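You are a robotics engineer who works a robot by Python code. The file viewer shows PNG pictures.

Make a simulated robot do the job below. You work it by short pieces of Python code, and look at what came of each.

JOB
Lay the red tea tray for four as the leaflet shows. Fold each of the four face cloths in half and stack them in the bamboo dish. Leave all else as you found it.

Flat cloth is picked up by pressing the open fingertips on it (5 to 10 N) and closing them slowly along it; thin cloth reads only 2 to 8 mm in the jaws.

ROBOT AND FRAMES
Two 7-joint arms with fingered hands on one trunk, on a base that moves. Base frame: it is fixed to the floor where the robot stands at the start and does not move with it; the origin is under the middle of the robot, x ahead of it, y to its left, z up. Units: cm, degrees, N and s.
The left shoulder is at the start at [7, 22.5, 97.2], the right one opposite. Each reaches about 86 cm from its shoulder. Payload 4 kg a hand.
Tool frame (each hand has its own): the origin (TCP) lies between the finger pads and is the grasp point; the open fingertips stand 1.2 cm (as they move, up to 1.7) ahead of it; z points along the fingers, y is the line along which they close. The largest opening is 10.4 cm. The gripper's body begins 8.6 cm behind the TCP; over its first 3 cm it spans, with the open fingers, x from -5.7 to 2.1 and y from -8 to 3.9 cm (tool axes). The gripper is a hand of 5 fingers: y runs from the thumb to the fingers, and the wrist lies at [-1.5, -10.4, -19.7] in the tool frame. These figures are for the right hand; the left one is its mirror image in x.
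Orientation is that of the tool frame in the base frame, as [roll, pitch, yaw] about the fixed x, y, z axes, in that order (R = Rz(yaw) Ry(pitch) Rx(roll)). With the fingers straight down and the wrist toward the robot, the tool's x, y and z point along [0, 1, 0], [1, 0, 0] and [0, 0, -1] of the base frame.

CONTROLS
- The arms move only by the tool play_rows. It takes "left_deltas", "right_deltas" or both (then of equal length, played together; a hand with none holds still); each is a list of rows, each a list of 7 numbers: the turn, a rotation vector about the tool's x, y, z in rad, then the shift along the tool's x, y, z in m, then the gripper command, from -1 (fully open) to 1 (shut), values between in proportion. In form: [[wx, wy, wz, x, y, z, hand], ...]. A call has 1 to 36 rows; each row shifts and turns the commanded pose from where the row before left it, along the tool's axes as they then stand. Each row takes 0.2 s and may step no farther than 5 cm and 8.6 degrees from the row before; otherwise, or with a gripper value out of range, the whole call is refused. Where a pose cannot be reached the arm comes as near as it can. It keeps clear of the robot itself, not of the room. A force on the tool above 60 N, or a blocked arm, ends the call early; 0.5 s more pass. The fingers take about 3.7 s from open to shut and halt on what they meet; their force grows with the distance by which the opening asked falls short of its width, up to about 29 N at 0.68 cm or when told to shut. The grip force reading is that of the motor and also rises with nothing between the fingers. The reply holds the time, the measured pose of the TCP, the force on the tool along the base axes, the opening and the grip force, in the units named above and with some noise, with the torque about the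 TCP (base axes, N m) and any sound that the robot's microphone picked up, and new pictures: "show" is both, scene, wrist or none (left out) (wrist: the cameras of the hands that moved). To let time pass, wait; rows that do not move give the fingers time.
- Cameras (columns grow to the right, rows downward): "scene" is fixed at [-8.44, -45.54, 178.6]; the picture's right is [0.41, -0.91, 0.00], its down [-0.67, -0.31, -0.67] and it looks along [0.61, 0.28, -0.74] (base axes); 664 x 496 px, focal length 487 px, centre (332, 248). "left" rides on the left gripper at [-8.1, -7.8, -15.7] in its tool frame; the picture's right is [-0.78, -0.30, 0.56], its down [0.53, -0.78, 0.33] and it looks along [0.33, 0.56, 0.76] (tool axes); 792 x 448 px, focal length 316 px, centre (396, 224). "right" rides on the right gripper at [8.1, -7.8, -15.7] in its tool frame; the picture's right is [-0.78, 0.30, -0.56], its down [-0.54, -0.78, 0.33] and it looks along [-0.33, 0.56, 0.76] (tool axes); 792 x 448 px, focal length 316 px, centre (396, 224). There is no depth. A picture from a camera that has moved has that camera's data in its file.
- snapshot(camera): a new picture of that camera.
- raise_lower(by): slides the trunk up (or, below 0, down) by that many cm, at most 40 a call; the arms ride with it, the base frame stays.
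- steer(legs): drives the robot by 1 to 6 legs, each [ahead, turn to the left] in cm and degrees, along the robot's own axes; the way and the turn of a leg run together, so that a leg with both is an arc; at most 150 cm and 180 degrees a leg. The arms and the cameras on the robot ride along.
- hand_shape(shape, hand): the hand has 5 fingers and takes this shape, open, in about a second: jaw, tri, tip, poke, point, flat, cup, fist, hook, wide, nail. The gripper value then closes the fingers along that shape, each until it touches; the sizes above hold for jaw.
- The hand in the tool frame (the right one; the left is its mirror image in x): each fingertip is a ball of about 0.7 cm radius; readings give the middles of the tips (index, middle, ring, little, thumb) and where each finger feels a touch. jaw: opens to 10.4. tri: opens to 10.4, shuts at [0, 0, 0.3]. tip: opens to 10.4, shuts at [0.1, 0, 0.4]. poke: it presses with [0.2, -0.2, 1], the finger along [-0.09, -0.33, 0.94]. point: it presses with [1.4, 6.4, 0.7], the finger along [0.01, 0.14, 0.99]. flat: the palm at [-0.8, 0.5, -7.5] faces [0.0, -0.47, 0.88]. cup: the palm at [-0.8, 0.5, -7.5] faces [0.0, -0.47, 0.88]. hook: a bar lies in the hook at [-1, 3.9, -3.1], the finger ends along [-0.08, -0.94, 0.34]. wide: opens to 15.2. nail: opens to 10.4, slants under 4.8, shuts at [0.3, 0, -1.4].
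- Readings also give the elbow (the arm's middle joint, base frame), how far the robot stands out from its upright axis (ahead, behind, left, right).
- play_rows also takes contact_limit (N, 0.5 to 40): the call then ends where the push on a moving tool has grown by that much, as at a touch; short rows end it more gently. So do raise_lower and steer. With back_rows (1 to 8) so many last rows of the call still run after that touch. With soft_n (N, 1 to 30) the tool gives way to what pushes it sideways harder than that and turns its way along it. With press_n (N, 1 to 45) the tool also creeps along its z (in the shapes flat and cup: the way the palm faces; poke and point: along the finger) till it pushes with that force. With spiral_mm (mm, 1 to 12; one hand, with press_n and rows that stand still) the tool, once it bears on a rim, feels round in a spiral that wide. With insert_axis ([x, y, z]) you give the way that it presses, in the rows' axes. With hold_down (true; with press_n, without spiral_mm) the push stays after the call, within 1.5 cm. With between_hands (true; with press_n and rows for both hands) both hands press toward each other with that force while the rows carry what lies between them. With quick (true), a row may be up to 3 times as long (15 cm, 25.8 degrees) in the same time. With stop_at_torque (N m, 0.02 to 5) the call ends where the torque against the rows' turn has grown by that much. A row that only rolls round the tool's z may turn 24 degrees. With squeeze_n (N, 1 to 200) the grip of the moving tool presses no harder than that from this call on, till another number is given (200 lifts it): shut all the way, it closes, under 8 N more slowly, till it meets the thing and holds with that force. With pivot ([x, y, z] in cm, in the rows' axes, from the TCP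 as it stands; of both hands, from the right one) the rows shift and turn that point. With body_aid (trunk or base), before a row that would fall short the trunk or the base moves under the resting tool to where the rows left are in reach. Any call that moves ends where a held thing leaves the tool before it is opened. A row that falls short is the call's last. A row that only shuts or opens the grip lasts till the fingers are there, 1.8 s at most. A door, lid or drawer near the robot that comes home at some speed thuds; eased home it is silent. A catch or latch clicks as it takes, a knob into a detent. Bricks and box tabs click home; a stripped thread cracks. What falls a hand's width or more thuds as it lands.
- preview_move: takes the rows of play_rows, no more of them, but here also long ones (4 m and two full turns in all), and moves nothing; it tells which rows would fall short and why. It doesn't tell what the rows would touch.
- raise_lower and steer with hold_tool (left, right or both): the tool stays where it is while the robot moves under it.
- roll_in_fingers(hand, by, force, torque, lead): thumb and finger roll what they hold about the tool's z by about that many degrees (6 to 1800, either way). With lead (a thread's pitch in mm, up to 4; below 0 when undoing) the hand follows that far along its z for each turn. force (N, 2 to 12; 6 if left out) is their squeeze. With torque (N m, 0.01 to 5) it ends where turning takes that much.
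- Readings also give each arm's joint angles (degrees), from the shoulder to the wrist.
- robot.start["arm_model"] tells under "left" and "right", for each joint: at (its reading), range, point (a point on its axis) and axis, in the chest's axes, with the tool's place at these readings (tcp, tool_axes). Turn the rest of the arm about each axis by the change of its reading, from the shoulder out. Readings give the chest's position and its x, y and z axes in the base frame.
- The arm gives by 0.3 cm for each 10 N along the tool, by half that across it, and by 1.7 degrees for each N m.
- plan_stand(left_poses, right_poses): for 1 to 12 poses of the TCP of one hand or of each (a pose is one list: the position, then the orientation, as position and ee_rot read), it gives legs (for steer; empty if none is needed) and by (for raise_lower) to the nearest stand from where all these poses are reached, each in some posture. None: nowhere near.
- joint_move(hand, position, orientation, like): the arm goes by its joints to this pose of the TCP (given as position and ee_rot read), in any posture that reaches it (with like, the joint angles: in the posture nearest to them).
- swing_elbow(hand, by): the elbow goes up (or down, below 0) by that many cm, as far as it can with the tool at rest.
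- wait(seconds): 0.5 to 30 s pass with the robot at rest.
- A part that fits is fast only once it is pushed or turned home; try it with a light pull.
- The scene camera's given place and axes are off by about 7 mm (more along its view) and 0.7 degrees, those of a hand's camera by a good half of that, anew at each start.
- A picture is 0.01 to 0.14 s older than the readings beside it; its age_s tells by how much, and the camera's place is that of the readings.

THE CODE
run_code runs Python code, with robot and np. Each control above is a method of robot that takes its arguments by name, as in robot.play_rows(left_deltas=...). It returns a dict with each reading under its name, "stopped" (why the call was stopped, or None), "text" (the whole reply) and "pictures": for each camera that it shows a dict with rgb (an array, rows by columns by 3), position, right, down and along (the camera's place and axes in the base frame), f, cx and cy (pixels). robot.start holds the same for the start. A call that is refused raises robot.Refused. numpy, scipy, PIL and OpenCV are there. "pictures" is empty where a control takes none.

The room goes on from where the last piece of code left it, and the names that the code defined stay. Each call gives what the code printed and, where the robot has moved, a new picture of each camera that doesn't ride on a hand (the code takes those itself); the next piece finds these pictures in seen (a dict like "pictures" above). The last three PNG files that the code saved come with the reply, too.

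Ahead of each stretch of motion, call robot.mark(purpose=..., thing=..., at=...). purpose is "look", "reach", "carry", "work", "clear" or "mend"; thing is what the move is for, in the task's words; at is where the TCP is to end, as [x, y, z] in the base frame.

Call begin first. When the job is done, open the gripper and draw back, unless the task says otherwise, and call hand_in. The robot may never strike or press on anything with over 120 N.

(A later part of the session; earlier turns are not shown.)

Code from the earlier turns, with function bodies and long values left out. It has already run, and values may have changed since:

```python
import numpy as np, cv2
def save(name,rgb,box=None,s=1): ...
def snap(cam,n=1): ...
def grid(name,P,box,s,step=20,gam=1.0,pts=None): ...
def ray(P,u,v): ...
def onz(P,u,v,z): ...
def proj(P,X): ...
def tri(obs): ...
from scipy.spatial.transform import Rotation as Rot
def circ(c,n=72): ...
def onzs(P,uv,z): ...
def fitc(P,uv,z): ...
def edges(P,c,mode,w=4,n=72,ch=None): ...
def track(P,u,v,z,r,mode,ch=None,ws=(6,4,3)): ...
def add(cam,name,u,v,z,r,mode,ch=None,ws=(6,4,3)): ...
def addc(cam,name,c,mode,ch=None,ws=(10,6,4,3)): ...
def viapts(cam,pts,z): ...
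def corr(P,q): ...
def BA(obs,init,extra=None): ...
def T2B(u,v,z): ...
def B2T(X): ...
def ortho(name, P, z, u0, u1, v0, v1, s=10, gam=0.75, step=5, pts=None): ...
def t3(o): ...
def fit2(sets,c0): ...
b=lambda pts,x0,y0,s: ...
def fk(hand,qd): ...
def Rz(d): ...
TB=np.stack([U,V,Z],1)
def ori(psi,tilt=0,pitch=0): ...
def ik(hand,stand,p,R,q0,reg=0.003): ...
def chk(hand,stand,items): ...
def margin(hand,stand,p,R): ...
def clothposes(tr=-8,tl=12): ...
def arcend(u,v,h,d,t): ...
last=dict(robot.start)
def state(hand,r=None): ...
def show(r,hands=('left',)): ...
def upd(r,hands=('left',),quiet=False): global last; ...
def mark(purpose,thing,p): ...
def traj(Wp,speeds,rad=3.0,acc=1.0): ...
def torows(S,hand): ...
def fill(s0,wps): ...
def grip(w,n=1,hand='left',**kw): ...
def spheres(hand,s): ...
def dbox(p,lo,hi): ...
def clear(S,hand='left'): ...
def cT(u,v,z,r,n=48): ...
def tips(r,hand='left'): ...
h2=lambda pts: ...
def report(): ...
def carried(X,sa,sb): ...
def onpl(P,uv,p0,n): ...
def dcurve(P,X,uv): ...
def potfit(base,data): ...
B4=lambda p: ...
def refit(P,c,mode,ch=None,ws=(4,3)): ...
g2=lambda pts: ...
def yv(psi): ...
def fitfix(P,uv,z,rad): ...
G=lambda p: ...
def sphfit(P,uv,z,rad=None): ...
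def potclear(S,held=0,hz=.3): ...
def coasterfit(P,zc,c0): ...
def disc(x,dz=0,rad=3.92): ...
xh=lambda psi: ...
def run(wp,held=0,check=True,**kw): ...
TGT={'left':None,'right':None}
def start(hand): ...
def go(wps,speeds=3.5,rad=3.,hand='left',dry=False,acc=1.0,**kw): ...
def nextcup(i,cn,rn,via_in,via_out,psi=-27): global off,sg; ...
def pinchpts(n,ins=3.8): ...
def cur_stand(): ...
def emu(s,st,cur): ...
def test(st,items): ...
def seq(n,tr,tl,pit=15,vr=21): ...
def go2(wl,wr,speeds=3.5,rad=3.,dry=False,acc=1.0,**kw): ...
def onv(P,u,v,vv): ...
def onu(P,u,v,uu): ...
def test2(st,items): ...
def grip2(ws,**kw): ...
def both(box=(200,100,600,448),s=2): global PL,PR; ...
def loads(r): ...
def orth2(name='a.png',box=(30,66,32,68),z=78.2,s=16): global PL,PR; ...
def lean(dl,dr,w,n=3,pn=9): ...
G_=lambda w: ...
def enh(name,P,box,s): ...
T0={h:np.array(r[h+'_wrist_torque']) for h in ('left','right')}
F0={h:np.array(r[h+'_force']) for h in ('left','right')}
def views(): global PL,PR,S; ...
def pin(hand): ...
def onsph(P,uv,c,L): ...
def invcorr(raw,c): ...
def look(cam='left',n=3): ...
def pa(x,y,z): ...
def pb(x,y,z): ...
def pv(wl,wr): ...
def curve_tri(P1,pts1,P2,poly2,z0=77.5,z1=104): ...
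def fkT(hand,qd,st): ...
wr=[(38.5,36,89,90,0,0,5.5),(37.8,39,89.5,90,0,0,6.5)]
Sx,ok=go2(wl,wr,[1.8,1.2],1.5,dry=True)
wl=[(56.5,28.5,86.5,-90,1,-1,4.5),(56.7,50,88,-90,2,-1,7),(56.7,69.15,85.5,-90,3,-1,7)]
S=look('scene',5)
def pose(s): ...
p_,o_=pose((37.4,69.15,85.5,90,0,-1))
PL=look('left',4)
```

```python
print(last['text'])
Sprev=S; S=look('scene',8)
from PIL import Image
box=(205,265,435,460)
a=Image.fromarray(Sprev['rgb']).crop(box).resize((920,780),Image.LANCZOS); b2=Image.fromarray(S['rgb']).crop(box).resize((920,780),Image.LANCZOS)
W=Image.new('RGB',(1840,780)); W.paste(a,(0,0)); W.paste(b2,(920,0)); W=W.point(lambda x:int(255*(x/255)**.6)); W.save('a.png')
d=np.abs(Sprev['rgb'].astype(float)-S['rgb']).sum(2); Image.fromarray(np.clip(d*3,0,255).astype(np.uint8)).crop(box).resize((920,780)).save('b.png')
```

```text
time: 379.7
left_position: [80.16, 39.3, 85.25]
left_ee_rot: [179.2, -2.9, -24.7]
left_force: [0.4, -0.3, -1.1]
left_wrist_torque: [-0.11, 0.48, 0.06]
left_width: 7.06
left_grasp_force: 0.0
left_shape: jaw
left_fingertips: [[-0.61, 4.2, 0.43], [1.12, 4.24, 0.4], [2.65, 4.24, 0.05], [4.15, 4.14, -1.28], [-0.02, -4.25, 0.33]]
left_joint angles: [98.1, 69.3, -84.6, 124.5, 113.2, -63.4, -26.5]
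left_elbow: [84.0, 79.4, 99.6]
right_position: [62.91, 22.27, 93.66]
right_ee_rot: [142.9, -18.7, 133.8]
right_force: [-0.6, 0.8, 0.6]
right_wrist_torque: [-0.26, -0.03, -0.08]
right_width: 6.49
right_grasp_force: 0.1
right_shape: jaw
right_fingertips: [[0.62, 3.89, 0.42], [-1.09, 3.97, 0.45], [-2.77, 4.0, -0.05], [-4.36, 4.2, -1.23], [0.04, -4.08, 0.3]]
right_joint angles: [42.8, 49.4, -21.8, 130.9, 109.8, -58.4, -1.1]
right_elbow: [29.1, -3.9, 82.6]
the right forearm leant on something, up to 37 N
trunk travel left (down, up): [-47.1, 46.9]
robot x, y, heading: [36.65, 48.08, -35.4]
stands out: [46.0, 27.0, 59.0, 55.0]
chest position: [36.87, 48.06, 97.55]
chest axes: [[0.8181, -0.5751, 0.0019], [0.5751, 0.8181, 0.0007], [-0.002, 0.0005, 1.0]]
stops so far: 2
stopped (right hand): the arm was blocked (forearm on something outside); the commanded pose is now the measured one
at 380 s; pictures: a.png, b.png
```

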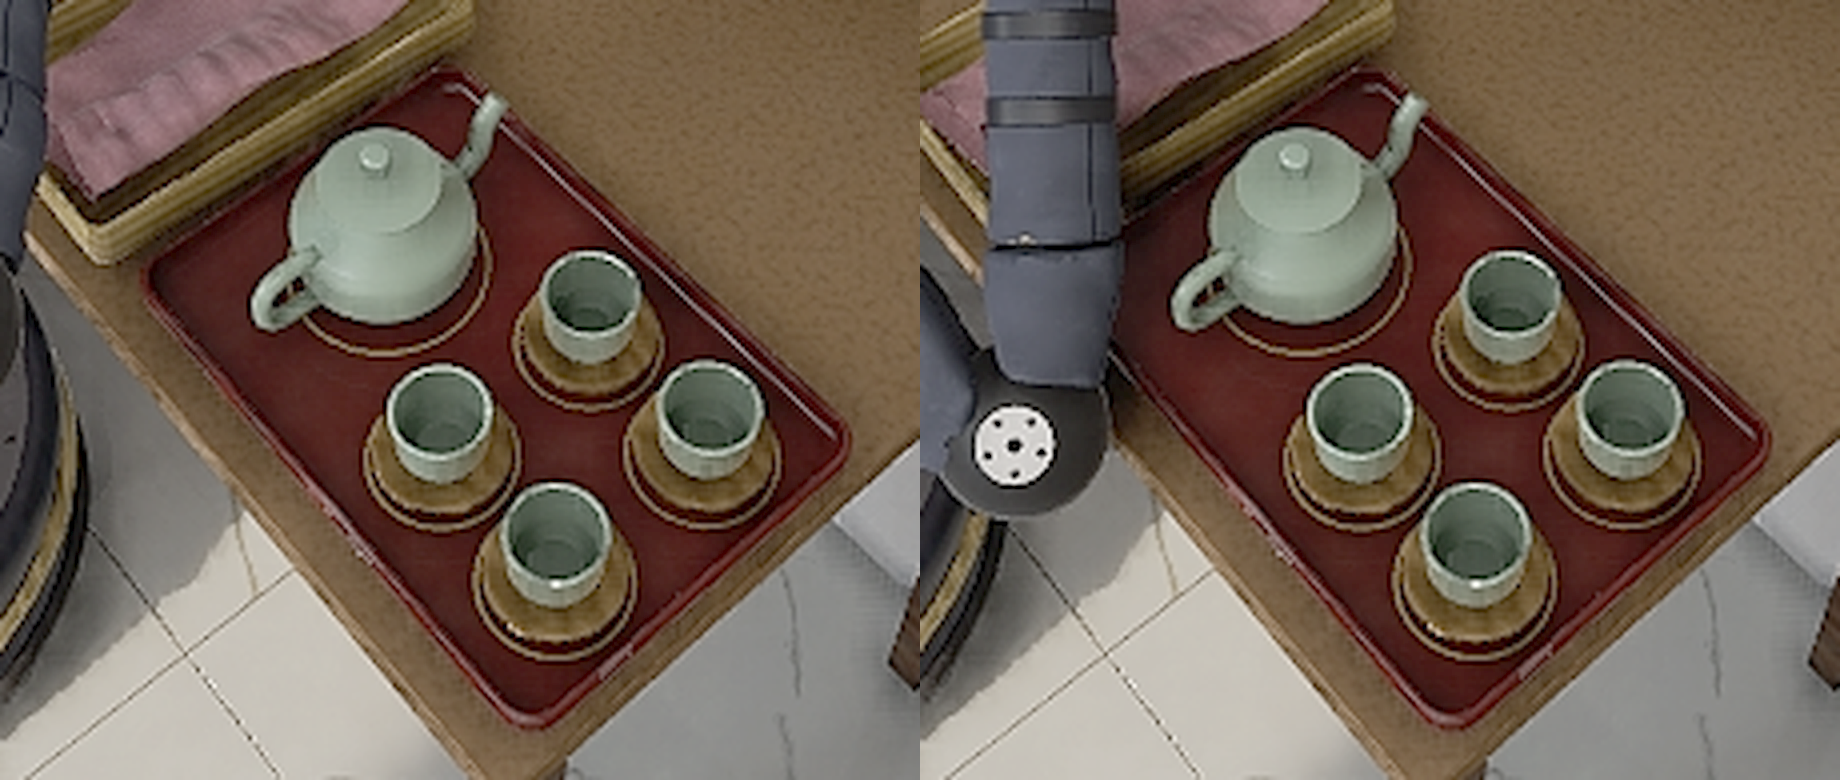

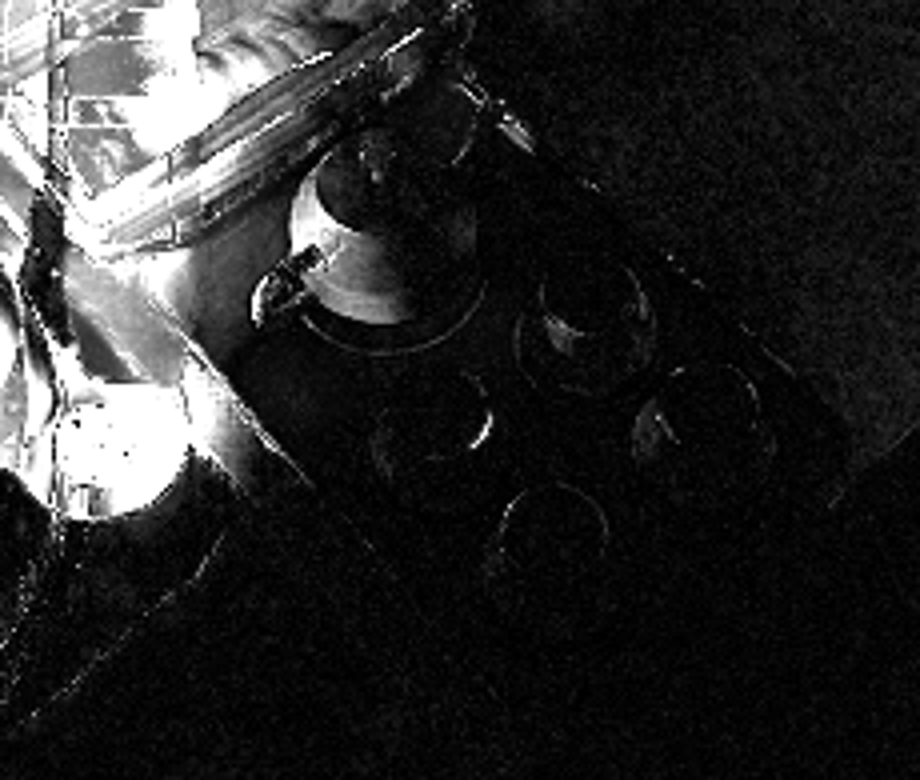

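```python
mark('mend','white face cloth',state('right'))
r=robot.swing_elbow(hand='right',by=23); TGT['right']=None; upd(r,('right',)); print(r['text'][-400:])
wr=[(42,58,91,82,6,-14,7),(37.4,69.15,85.5,90,0,-1,7)]
go(wr,[3.5,3],6,hand='right',dry=True)
st=cur_stand(); qx=np.array(last['right_joint angles'])
for s in traj(fill(start('right'),wr+[(37.4,69.15,79.2)]),3.5,6,1.0)[::2]:
    qx,e,el,w_=ik('right',st,s[:3],ori(*s[3:6]),qx); print(s[:3].round(),qx.round(),round(e,1),el.round())
```

```text
t 382.2 stopped: None
right [ 48.14  46.43  93.65  68.49  18.7  -37.2 ] w 6.49 gf 0.0 F [-1.5  0.9  1.1] el [ 23.   4. 103.] q [117.5, 69.1, -111.2, 130.9, 161.6, -27.0, -45.8]
   right hand out of reach, approached as far as the arm can : row 1
   the right forearm leant on something, up to 13 N : 
   stops so far : 2
right_elbow: [22.6, -6.2, 103.2]
right hand out of reach, approached as far as the arm can: row 1
the right forearm leant on something, up to 13 N
trunk travel left (down, up): [-47.1, 46.9]
robot x, y, heading: [36.66, 48.07, -35.3]
stands out: [47.0, 27.0, 60.0, 60.0]
chest position: [37.05, 48.0, 97.58]
chest axes: [[0.8188, -0.5741, 0.0], [0.5741, 0.8188, 0.0], [0.0, 0.0, 1.0]]
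stops so far: 2
12 every row is in reach
right fingertips at the last pose, as now bent (base frame): [[63.8, 51.1, 85.1], [65.4, 50.4, 85.1], [67.0, 49.8, 85.5], [68.4, 49.3, 86.7], [61.1, 43.7, 85.0]]
[48. 46. 94.] [ 117.   69. -111.  131.  162.  -27.  -46.] 0.0 [ 23.   4. 103.]
[47. 48. 93.] [ 120.   65. -113.  132.  159.  -27.  -43.] 0.0 [ 25.   5. 105.]
[45. 53. 92.] [ 128.   52. -116.  133.  155.  -24.  -37.] 0.0 [ 29.   8. 110.]
[42. 58. 91.] [ 137.   34. -117.  133.  154.  -19.  -31.] 0.0 [ 33.  15. 118.]
[40. 64. 88.] [ 142.   15. -116.  131.  155.  -13.  -27.] 0.0 [ 35.  25. 123.]
[38. 68. 84.] [ 145.   -1. -116.  128.  156.   -6.  -24.] 0.0 [ 36.  35. 124.]
[37. 69. 80.] [ 143.   -8. -119.  128.  155.    0.  -25.] 0.0 [ 37.  38. 123.]
at 382 s; pictures: scene
```

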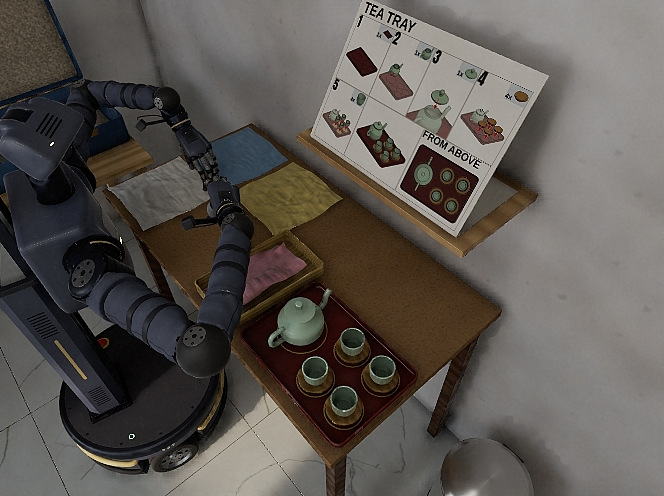

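```python
mark('reach','white face cloth',(37.4,69.0,84))
wr=[(42,58,91,82,6,-14,7),(37.4,69.0,84,90,0,-1,7)]
wl=[(56.7,68.9,85,-90,3,-1,7),(56.7,68.6,84,-90,3,-1,7)]
r=go2(wl,wr,[3.2,2.6],6)
PL=look('left',4); PR=look('right',4); orth2('a.png',(30,66,58,80),78.25,28)
```

```text
t 385.3 stopped: None
left [ 56.73  68.63  83.72 -90.01   2.7   -0.8 ] w 7.06 gf 0.1 F [ 1.2  0.1 -1.1] el [ 44. 107.  99.] q [96.3, 68.7, -85.6, 125.1, 111.1, -61.4, -26.1]
right [37.44 69.02 83.9  90.09 -0.2  -1.  ] w 6.97 gf 0.1 F [-0.5 -0.6 -0.5] el [ 37.  34. 123.] q [142.5, -1.1, -112.3, 126.8, 131.4, -9.9, -0.5]
   left joints allow a turn about the tool's z of : [170.0, -60.0]
   right joints allow a turn about the tool's z of : [20.0, -110.0]
   stops so far : 2
at 385 s; pictures: scene, a.png
```

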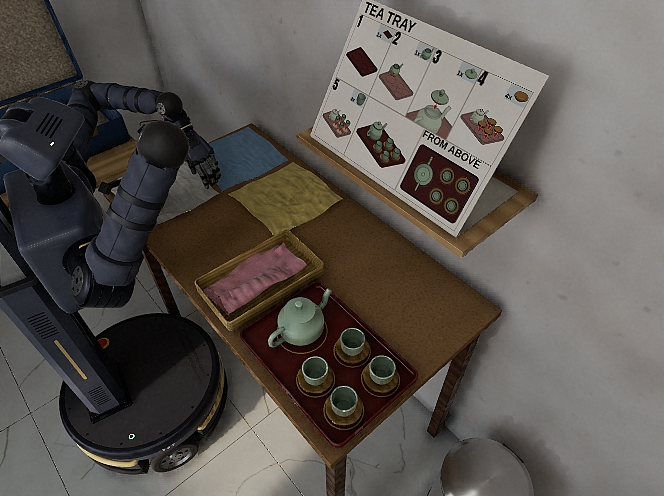

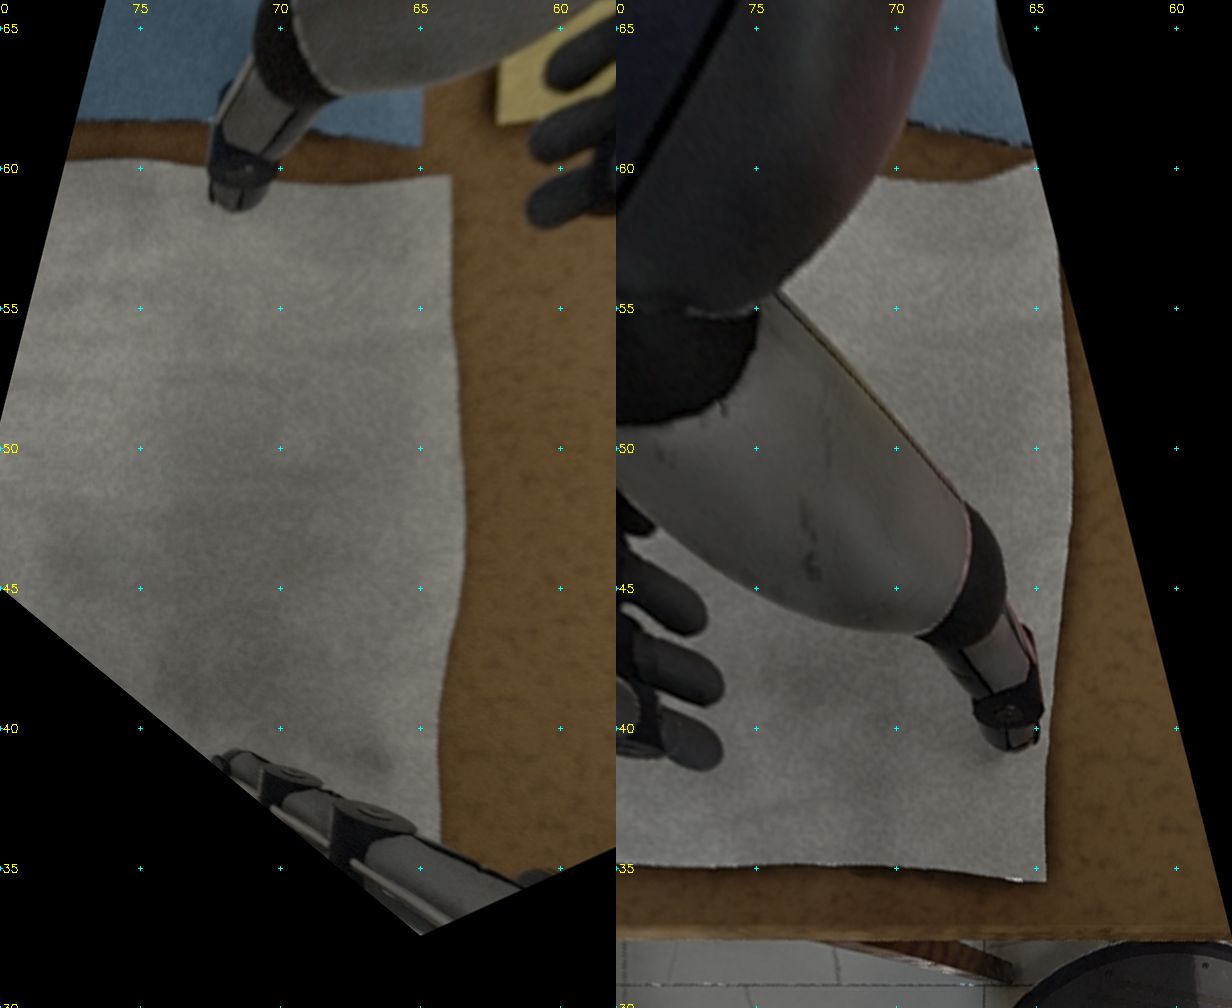

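```python
mark('reach','white face cloth',(38.0,68.5,79.2))
wl=[(56.6,68.65,79.5,-90,2.5,-1,7)]; wr=[(38.0,68.5,79.5,90,0,-1,7)]
r=go2(wl,wr,[1.4],1)
for h in ('left','right'): F0[h]=np.array(r[h+'_force']); T0[h]=np.array(r[h+'_wrist_torque'])
r=grip2([7]*3,press_n=8); loads(r)
PL=look('left',3); PR=look('right',3); enh('a.png',PL,(300,120,640,440),3); enh('b.png',PR,(230,130,560,440),3)
```

```text
t 386.6 stopped: None
left [ 56.58  68.74  79.34 -90.01   2.7   -0.8 ] w 7.06 gf 0.0 F [ 0.4 -0.9 -2.1] el [ 43. 107.  98.] q [90.7, 69.6, -88.0, 126.4, 105.8, -56.5, -27.7]
right [38.06 68.49 79.44 89.99 -0.1  -1.  ] w 6.97 gf 0.0 F [-0.9  0.3  1. ] el [ 38.  38. 123.] q [142.3, -7.3, -120.0, 127.7, 128.2, 0.3, 0.2]
   left joints allow a turn about the tool's z of : [180.0, -50.0]
   right joints allow a turn about the tool's z of : [10.0, -120.0]
   stops so far : 2
t 387.7 stopped: None
left [ 56.6   68.64  79.17 -89.91   3.1   -0.6 ] w 6.83 gf 0.0 F [-0.1 -0.2  8.1] el [ 43. 107.  98.] q [90.4, 69.4, -88.1, 126.4, 104.9, -56.3, -27.3]
right [38.01 68.55 79.15 89.89 -0.3  -0.8 ] w 6.95 gf 0.0 F [-0.5 -0.2 10. ] el [ 38.  38. 123.] q [142.7, -8.2, -120.5, 127.5, 128.2, 1.0, 0.5]
   left_mean force : [-0.35, 0.03, 6.08]
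   left_touch : [None, None, None, None, [-0.46, -4.86, 1.14]]
   right_mean force : [-0.57, 0.29, 5.33]
   right_touch : [None, None, None, None, [0.41, -4.73, 1.07]]
   left joints allow a turn about the tool's z of : [180.0, -50.0]
   right joints allow a turn about the tool's z of : [10.0, -120.0]
   stops so far : 2
left dF tool [ -0.   -0.6 -10.2] dT tool [ 0.19  0.1  -0.1 ] tips [[4.17, 0.28], [4.06, 0.47], [-4.39, 0.29]]
right dF tool [-0.5 -0.3 -9. ] dT tool [0.16 0.03 0.16] tips [[4.16, 0.43], [4.12, 0.44], [-4.26, 0.29]]
at 388 s; pictures: scene, a.png, b.png
```

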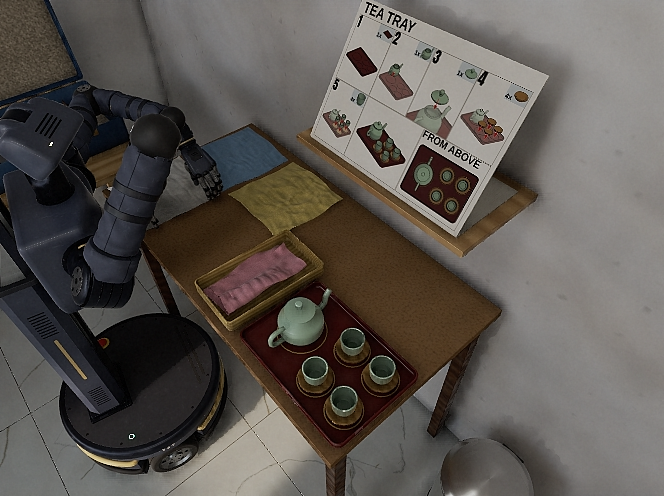

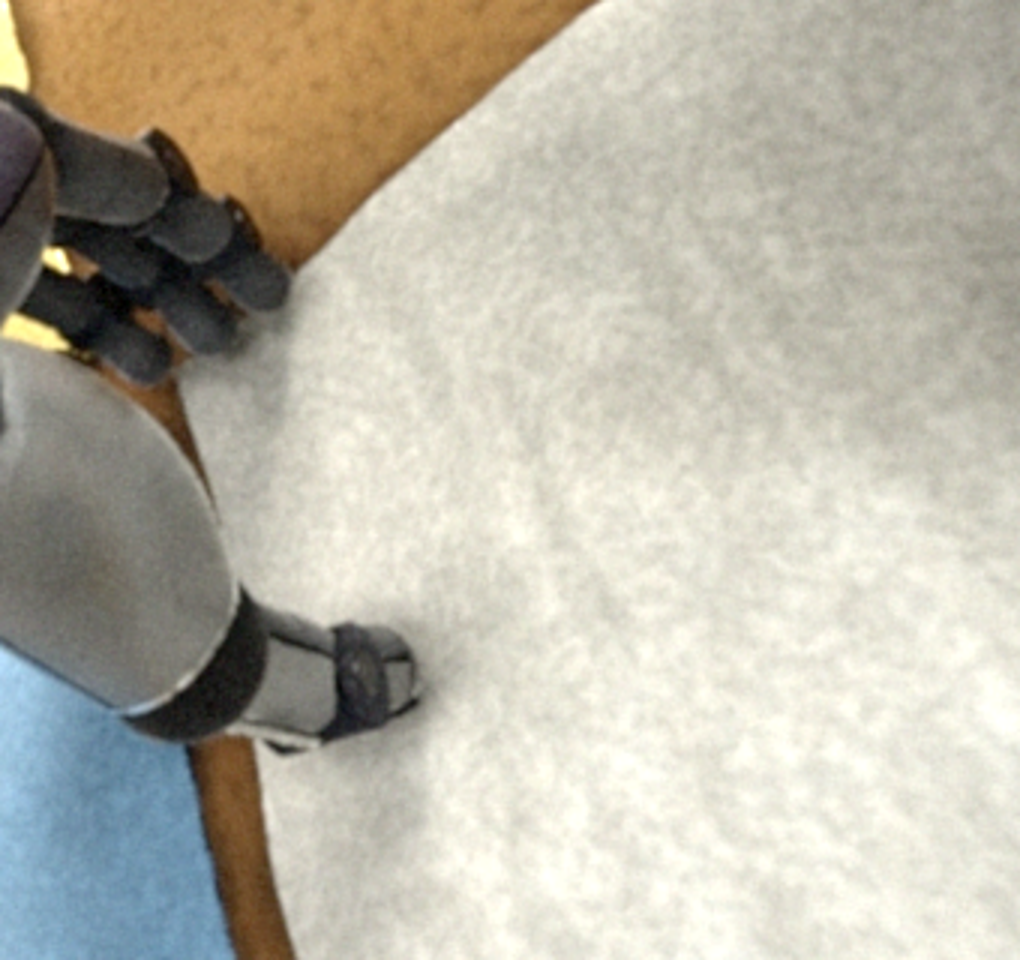

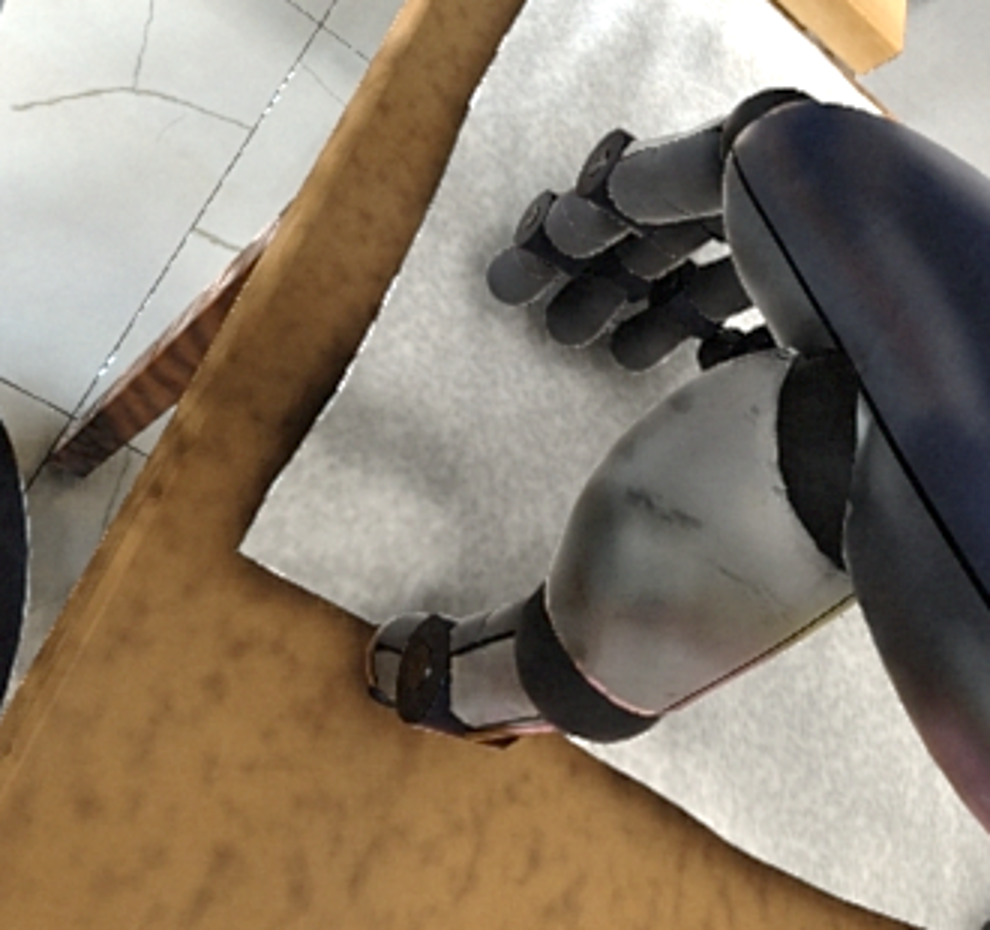

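```python
mark('work','white face cloth',(38.0,68.5,79.2))
r=grip2([0,0],press_n=8)
print(r['left_fingertips'],r['right_fingertips'])
PL=look('left',2); PR=look('right',2); enh('a.png',PL,(300,120,640,440),3); enh('b.png',PR,(230,130,560,440),3)
```

```text
t 391.0 stopped: None
left [ 56.21  68.56  79.14 -90.21   2.3   -1.2 ] w 1.27 gf 28.9 F [-9.2 -0.6 12. ] el [ 43. 107.  98.] q [89.9, 69.6, -87.9, 126.3, 106.1, -56.0, -28.0]
right [37.89 68.58 79.09 89.99 -0.3  -1.2 ] w 1.2 gf 28.8 F [2.3 1.3 7.8] el [ 38.  38. 123.] q [142.6, -8.3, -120.8, 127.7, 128.1, 1.9, 0.4]
   left_mean force : [-4.7, 1.54, 10.65]
   left_touch : [[-0.3, 1.09, 0.95], None, None, None, None]
   right_mean force : [-0.05, 0.57, 5.41]
   left joints allow a turn about the tool's z of : [180.0, -50.0]
   right joints allow a turn about the tool's z of : [10.0, -120.0]
   stops so far : 2
[[-0.04, 1.05, 0.26], [1.15, 0.66, 0.16], [2.63, 0.59, 0.08], [4.24, 4.02, -1.14], [-0.21, -0.38, -0.18]] [[0.37, 0.62, 0.27], [-1.05, 0.67, -0.02], [-2.81, 0.86, -0.05], [-4.28, 1.0, -1.18], [0.1, -0.58, -0.14]]
at 392 s; pictures: scene, a.png, b.png
```

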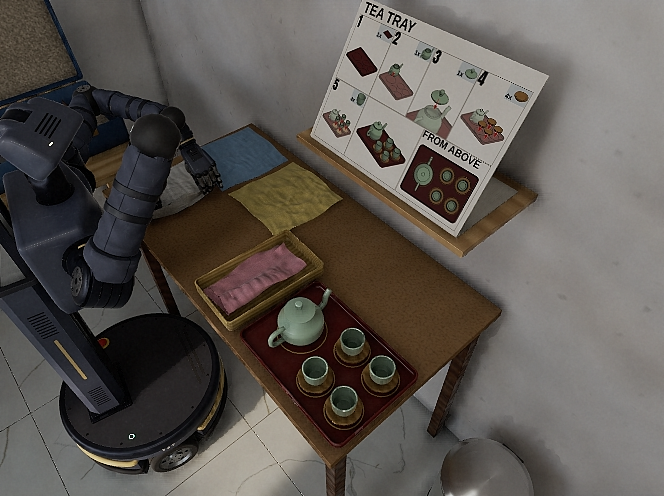

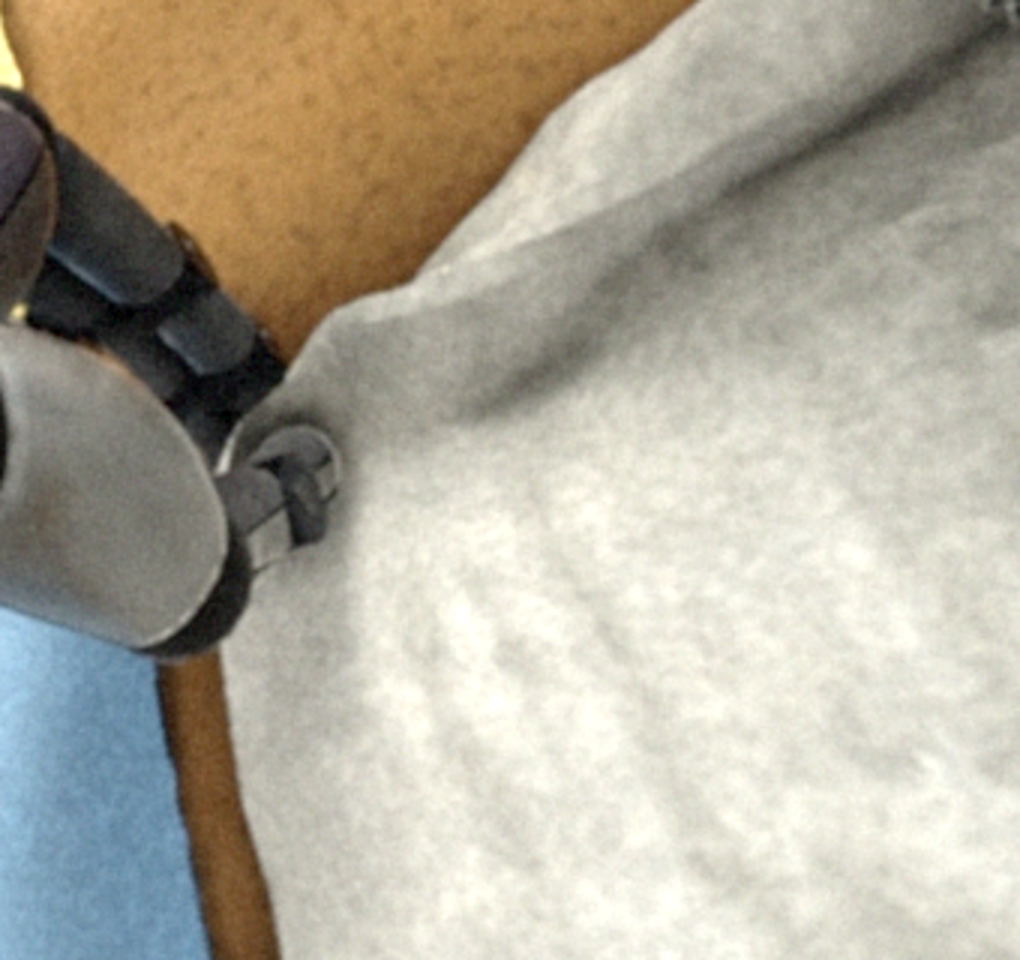

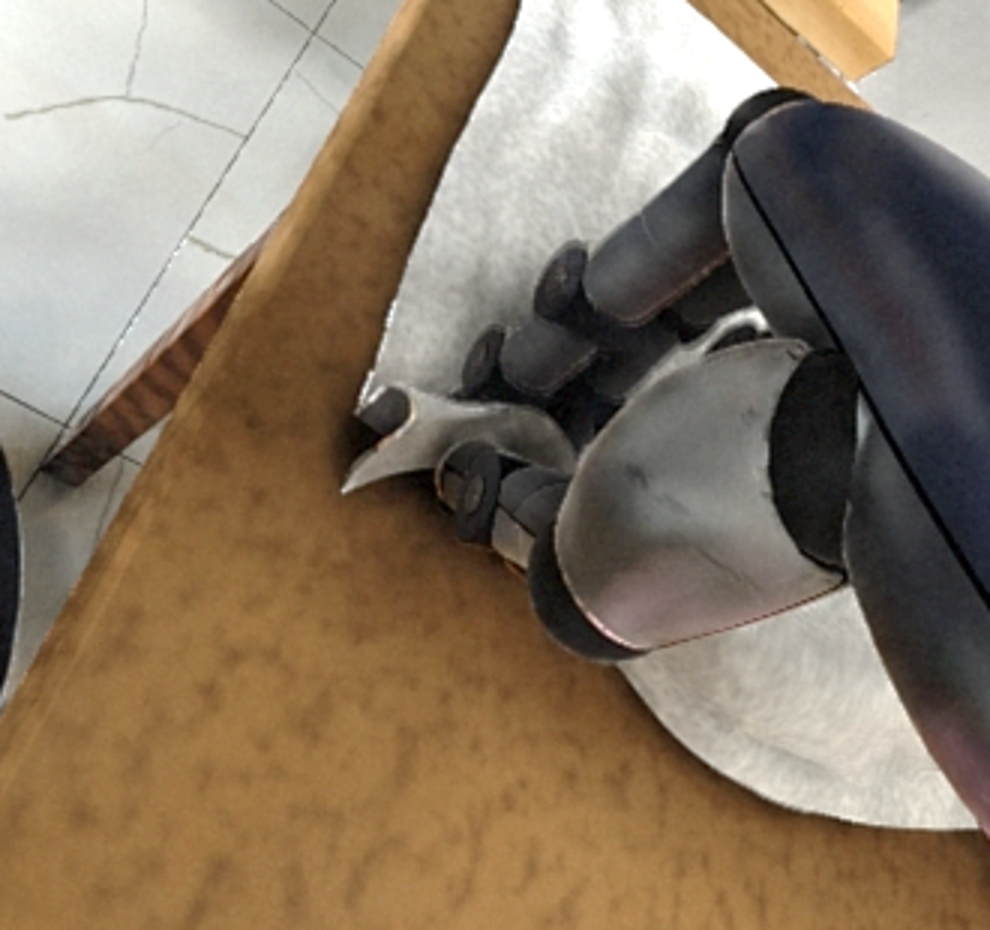

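```python
TGT['left']=TGT['right']=None
wl=[(56.5,66.5,88,-90,4,-1,0),(57.8,55,100.5,-90,8,0,0),(58.3,38,100.5,-90,8,-2,0)]
wr=[(38.3,66.5,88,90,0,-1,0),(39.6,55,100.5,90,0,0,0),(40.1,38,100.5,90,0,2,0)]
Sx,ok=go2(wl,wr,[2,3,3],[4,6],dry=True,acc=.6)
wl2=[(58.3,22,100.3,-90,9,-12,0),(58.3,21.5,95.5,-90,9,-12,0),(58.3,34,86,-90,6,0,0),(58.3,29,83.5,-90,4,-10,0),(58.3,26,83,-90,4,-10,6)]
wr2=[(40.1,22,100.3,90,0,6,0),(40.1,21.5,95.5,90,0,6,0),(40.1,34,86,90,0,0,0),(40.1,29,83.5,90,0,10,0),(40.1,26,83,90,0,10,6)]
Sx,ok2=go2(wl+wl2,wr+wr2,4.8,4,dry=True,acc=3)
st=cur_stand(); qx=np.array(last['right_joint angles'])
for s in Sx[::2,7:]:
    qx,e,el,w_=ik('right',st,s[:3],ori(*s[3:6]),qx); print(s[:3].round(),qx.round(),round(e,1),el.round())
```

```text
20 every row is in reach
shelf clearance 5.7 at row 20 wall 27.0
shelf clearance 20.7 at row 20 wall 44.4
25 every row is in reach
shelf clearance 3.9 at row 15 wall 26.6
shelf clearance 20.4 at row 15 wall 44.4
[38. 69. 79.] [ 143.   -8. -121.  128.  128.    2.    0.] 0.0 [ 38.  38. 123.]
[38. 67. 84.] [ 141.    3. -113.  128.  131.  -12.   -3.] 0.0 [ 38.  32. 123.]
[38. 65. 90.] [ 139.   14. -105.  127.  137.  -26.   -8.] 0.0 [ 36.  26. 122.]
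[39. 59. 96.] [139.  27. -99. 126. 144. -42. -15.] 0.0 [ 34.  19. 120.]
[ 40.  54. 100.] [140.  37. -96. 123. 148. -55. -21.] 0.0 [ 31.  14. 118.]
[ 40.  47. 100.] [139.  49. -97. 124. 149. -65. -27.] 0.0 [ 27.  10. 115.]
[ 40.  39. 100.] [138.  60. -98. 122. 149. -77. -35.] 0.0 [ 23.   6. 111.]
[ 40.  33. 100.] [138.  68. -99. 118. 147. -87. -41.] 0.0 [ 21.   5. 108.]
[ 40.  25. 100.] [ 138.   75. -100.  111.  144.  -99.  -49.] 0.0 [ 18.   4. 105.]
[40. 22. 96.] [ 135.   80. -103.  113.  139.  -99.  -55.] 0.0 [ 16.   3. 103.]
[40. 27. 91.] [ 131.   81. -106.  123.  137.  -87.  -53.] 0.0 [ 16.   3. 102.]
[40. 33. 86.] [ 125.   78. -109.  132.  132.  -72.  -49.] 0.0 [ 18.   3. 102.]
[40. 28. 83.] [ 124.   81. -112.  131.  123.  -79.  -52.] 0.0 [ 16.   3. 101.]
at 392 s; pictures: scene
```

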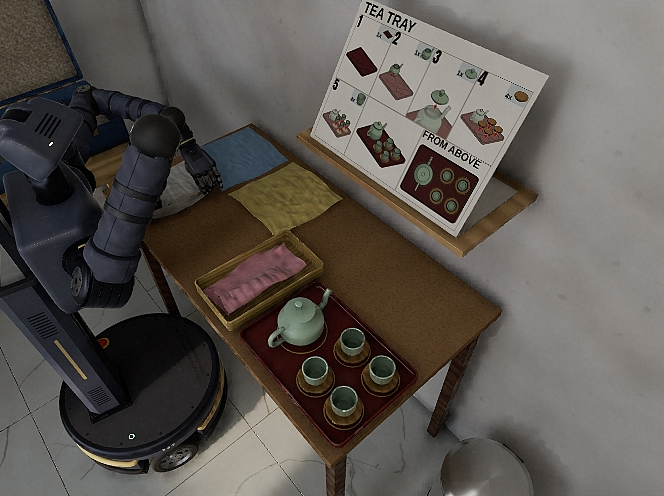

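```python
wl=[(56.5,66.5,88,-90,4,-1,0),(57.8,56,100.5,-90,8,0,0),(58.3,43,100.5,-90,8,-2,0)]
wr=[(38.3,66.5,88,90,0,-1,0),(39.6,56,100.5,90,0,0,0),(40.1,43,100.5,90,0,2,0)]
mark('carry','white face cloth',(40.1,43,100.5))
r=go2(wl,wr,[1.8,2.8,2.5],[4,6],acc=.5)
r=robot.wait(seconds=0.8); upd(r,('left','right'),quiet=True)
PR=look('right',1); PL=look('left',1); S=look('scene',3)
grid('b.png',PR,(200,150,700,448),2.2,step=20,gam=.6); grid('a.png',PL,(330,60,792,448),2.3,step=20,gam=.6); grid('c.png',S,(150,130,300,290),6,step=10,gam=.6)
```

```text
t 396.0 stopped: None
left [ 58.73  42.95  99.78 -89.61   8.    -1.6 ] w 0.0 gf 28.4 F [-0.7 -1.6 -1.5] el [ 55.  84. 110.] q [113.1, 19.5, -80.6, 92.9, 107.1, -66.2, -3.1]
right [ 40.36  42.95 100.29  89.99   0.2    2.3 ] w 0.0 gf 29.1 F [-1.   0.8 -1.4] el [ 27.   8. 112.] q [133.1, 54.6, -91.4, 122.8, 146.2, -72.9, -28.0]
   left joints allow a turn about the tool's z of : [90.0, -100.0]
   right joints allow a turn about the tool's z of : [220.0, -150.0]
   stops so far : 2
at 397 s; pictures: scene, b.png, a.png, c.png
```

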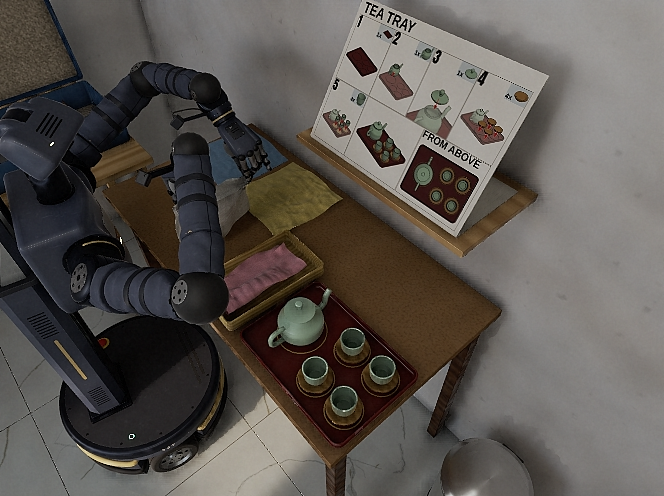

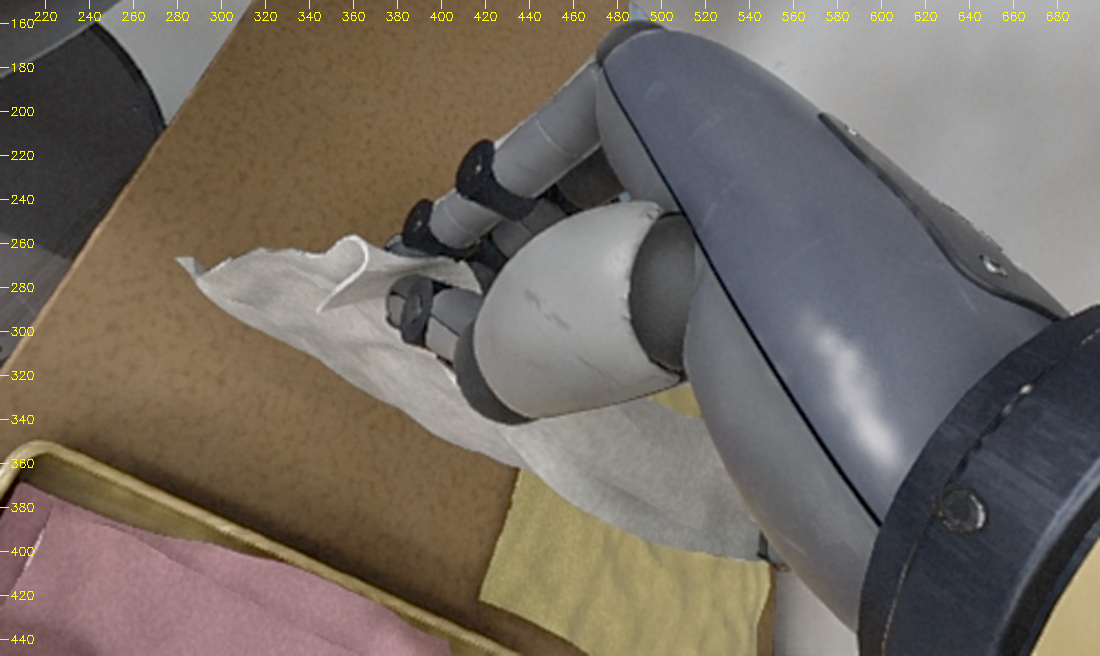

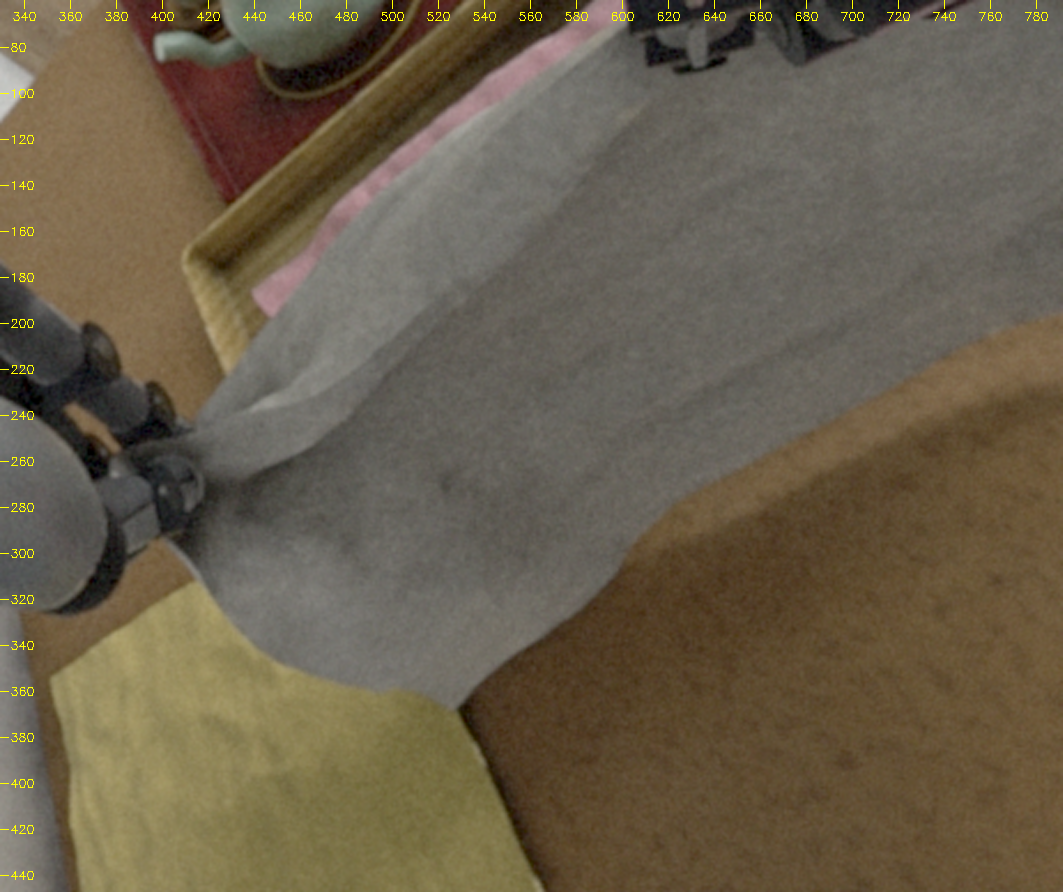

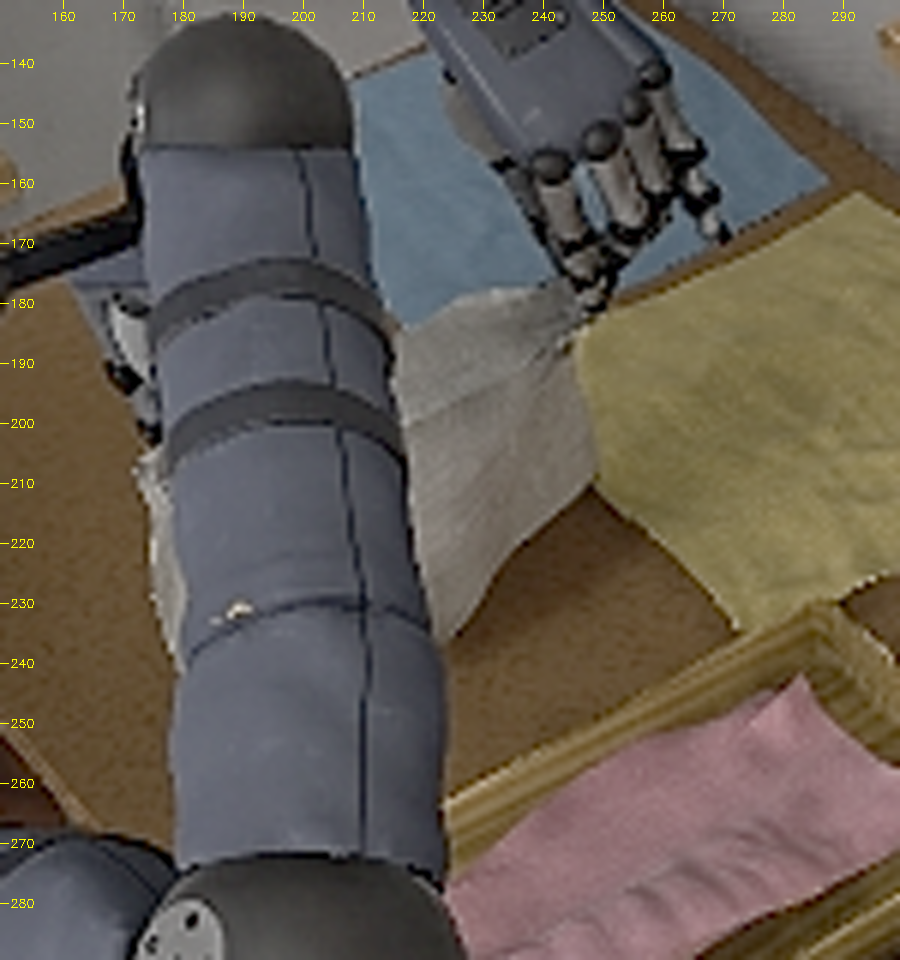

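```python
print('bottom far',t3([(S,249,210.5),(PL,527,370)]))
print('bottom edge'); E=curve_tri(S,[(243,215),(235,221),(229,230),(225,235.5)],PL,[(527,370),(545,349),(590,316),(620,279),(680,249),(740,213),(790,197)],76,92)
E=curve_tri(PR,[(300,290),(330,305),(360,322),(400,347),(425,358)],PL,[(527,370),(545,349),(590,316),(620,279),(680,249),(740,213),(790,197)],76,92)
for z in (81,82,83,84): print(z,'near corner',B2T(onz(PR,279,267,z)).round(1))
print('tail edge'); E=curve_tri(PR,[(440,362),(460,380),(490,395),(520,403)],PL,[(415,240),(450,195),(480,155),(520,118),(560,92),(600,70)],92,104)
for z in (98,99,100): print(z,'tail near corner',B2T(onz(PR,344,291,z)).round(1))
print(pin('left'),pin('right'))
```

```text
bottom far (array([60.7, 48.7, 81.6]), [array([ 0.6, -0.5]), array([ 2.5, -0.6])])
bottom edge
(243, 215) [57.8 47.7 82.2] 0.16
(235, 221) [54.7 47.1 82.2] 0.67
(229, 230) [51.9 46.  81.4] 0.75
(225, 235.5) [50.  45.1 81.1] 1.06
(300, 290) [39.8 44.8 80.3] 0.76
(330, 305) [43.7 44.9 80.4] 0.16
(360, 322) [48.3 44.9 79.7] 0.58
(400, 347) [57.1 45.4 76. ] 11.53
(425, 358) [61.8 45.6 76. ] 19.24
81 near corner [36.4 45.8 81. ]
82 near corner [36.3 45.5 82. ]
83 near corner [36.2 45.2 83. ]
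84 near corner [36.1 44.9 84. ]
tail edge
(440, 362) [46.1 40.  99.3] 0.62
(460, 380) [48.1 39.6 99.3] 0.39
(490, 395) [51.1 39.7 99.1] 0.19
(520, 403) [55.2 40.3 98.4] 0.33
98 tail near corner [38.7 41.5 98. ]
99 tail near corner [38.3 41.2 99. ]
100 tail near corner [ 38.   40.9 100. ]
[58.25339721 42.54959138 99.39182811] [ 39.98482159  42.88608089 100.00535688]
at 397 s; pictures: none, as the robot has not moved
```

```python
E=curve_tri(S,[(245.5,190),(247,198),(248.5,205)],PL,[(400,294),(415,312),(435,336),(455,349),(490,359),(510,361),(527,370)],78,100)
for vl,pl,vr,pr in ((17,-22,18.3,6),(16,-25,17.5,8)):
    wl=[(58.3,37,102.6,-90,9,-6,0),(58.0,vl+3,102.4,-90,10,pl+3,0),(58.0,vl,101.6,-90,10,pl,0)]
    wr=[(40.0,37,102.8,90,0,3,0),(39.8,vr+3,102.6,90,0,pr,0),(39.8,vr,102,90,0,pr,0)]
    Sx,ok=go2(wl,wr,[2.2,2.5,1.5],3,dry=True,acc=.5)
```

```text
(245.5, 190) [60.1 47.8 90.2] 0.06
(247, 198) [60.2 48.  87.1] 0.34
(248.5, 205) [60.5 48.4 83.9] 0.27
16 every row is in reach
shelf clearance 3.6 at row 8 wall 26.5
shelf clearance 20.4 at row 8 wall 44.3
16 every row is in reach
shelf clearance 3.6 at row 8 wall 26.5
shelf clearance 20.4 at row 8 wall 44.3
at 397 s; pictures: scene
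```

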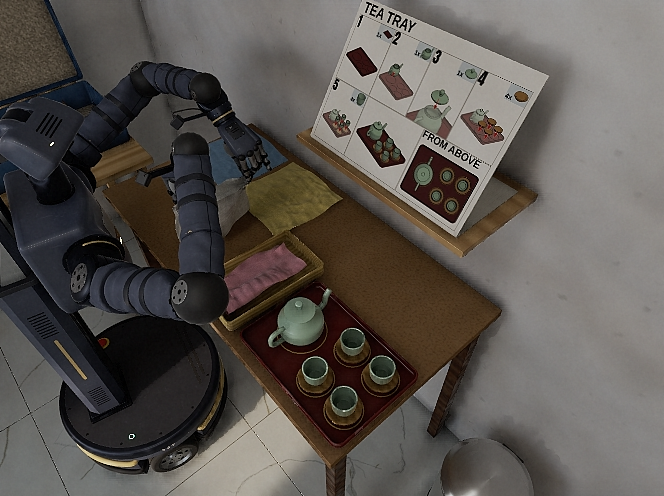

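```python
vl,pl,vr,pr=17.5,-22,18.6,6
wl=[(58.3,37,102.4,-90,9,-6,0),(58.0,vl+3,102.2,-90,10,pl+3,0),(58.0,vl,101.2,-90,10,pl,0)]
wr=[(40.0,37,102.8,90,0,3,0),(39.8,vr+3,102.6,90,0,pr,0),(39.8,vr,101.6,90,0,pr,0)]
mark('carry','white face cloth',(39.8,vr,101.6))
r=go2(wl,wr,[2.0,2.2,1.2],3,acc=.4)
r=robot.wait(seconds=0.6); upd(r,('left','right'),quiet=True)
PR=look('right',1); PL=look('left',1); S=look('scene',3)
grid('b.png',PR,(200,120,700,448),2.2,step=20,gam=.6); grid('a.png',PL,(330,60,792,448),2.3,step=20,gam=.6); grid('c.png',S,(200,190,350,350),6,step=10,gam=.6)
```

```text
t 400.9 stopped: None
left [ 57.87  17.47 101.16 -90.01  10.1  -22.  ] w 0.0 gf 28.7 F [ 0.5  1.  -2.8] el [ 52.  64. 109.] q [111.2, -14.8, -84.6, 55.7, 107.7, -41.7, -12.4]
right [ 39.96  18.54 101.58  89.99   0.     6.2 ] w 0.0 gf 29.2 F [-1.1  0.5 -0.2] el [ 18.   3. 104.] q [132.3, 77.0, -92.1, 102.1, 140.8, -110.6, -54.2]
   left joints allow a turn about the tool's z of : [10.0, -30.0]
   right joints allow a turn about the tool's z of : [130.0, -40.0]
   stops so far : 2
at 402 s; pictures: scene, b.png, a.png, c.png
```

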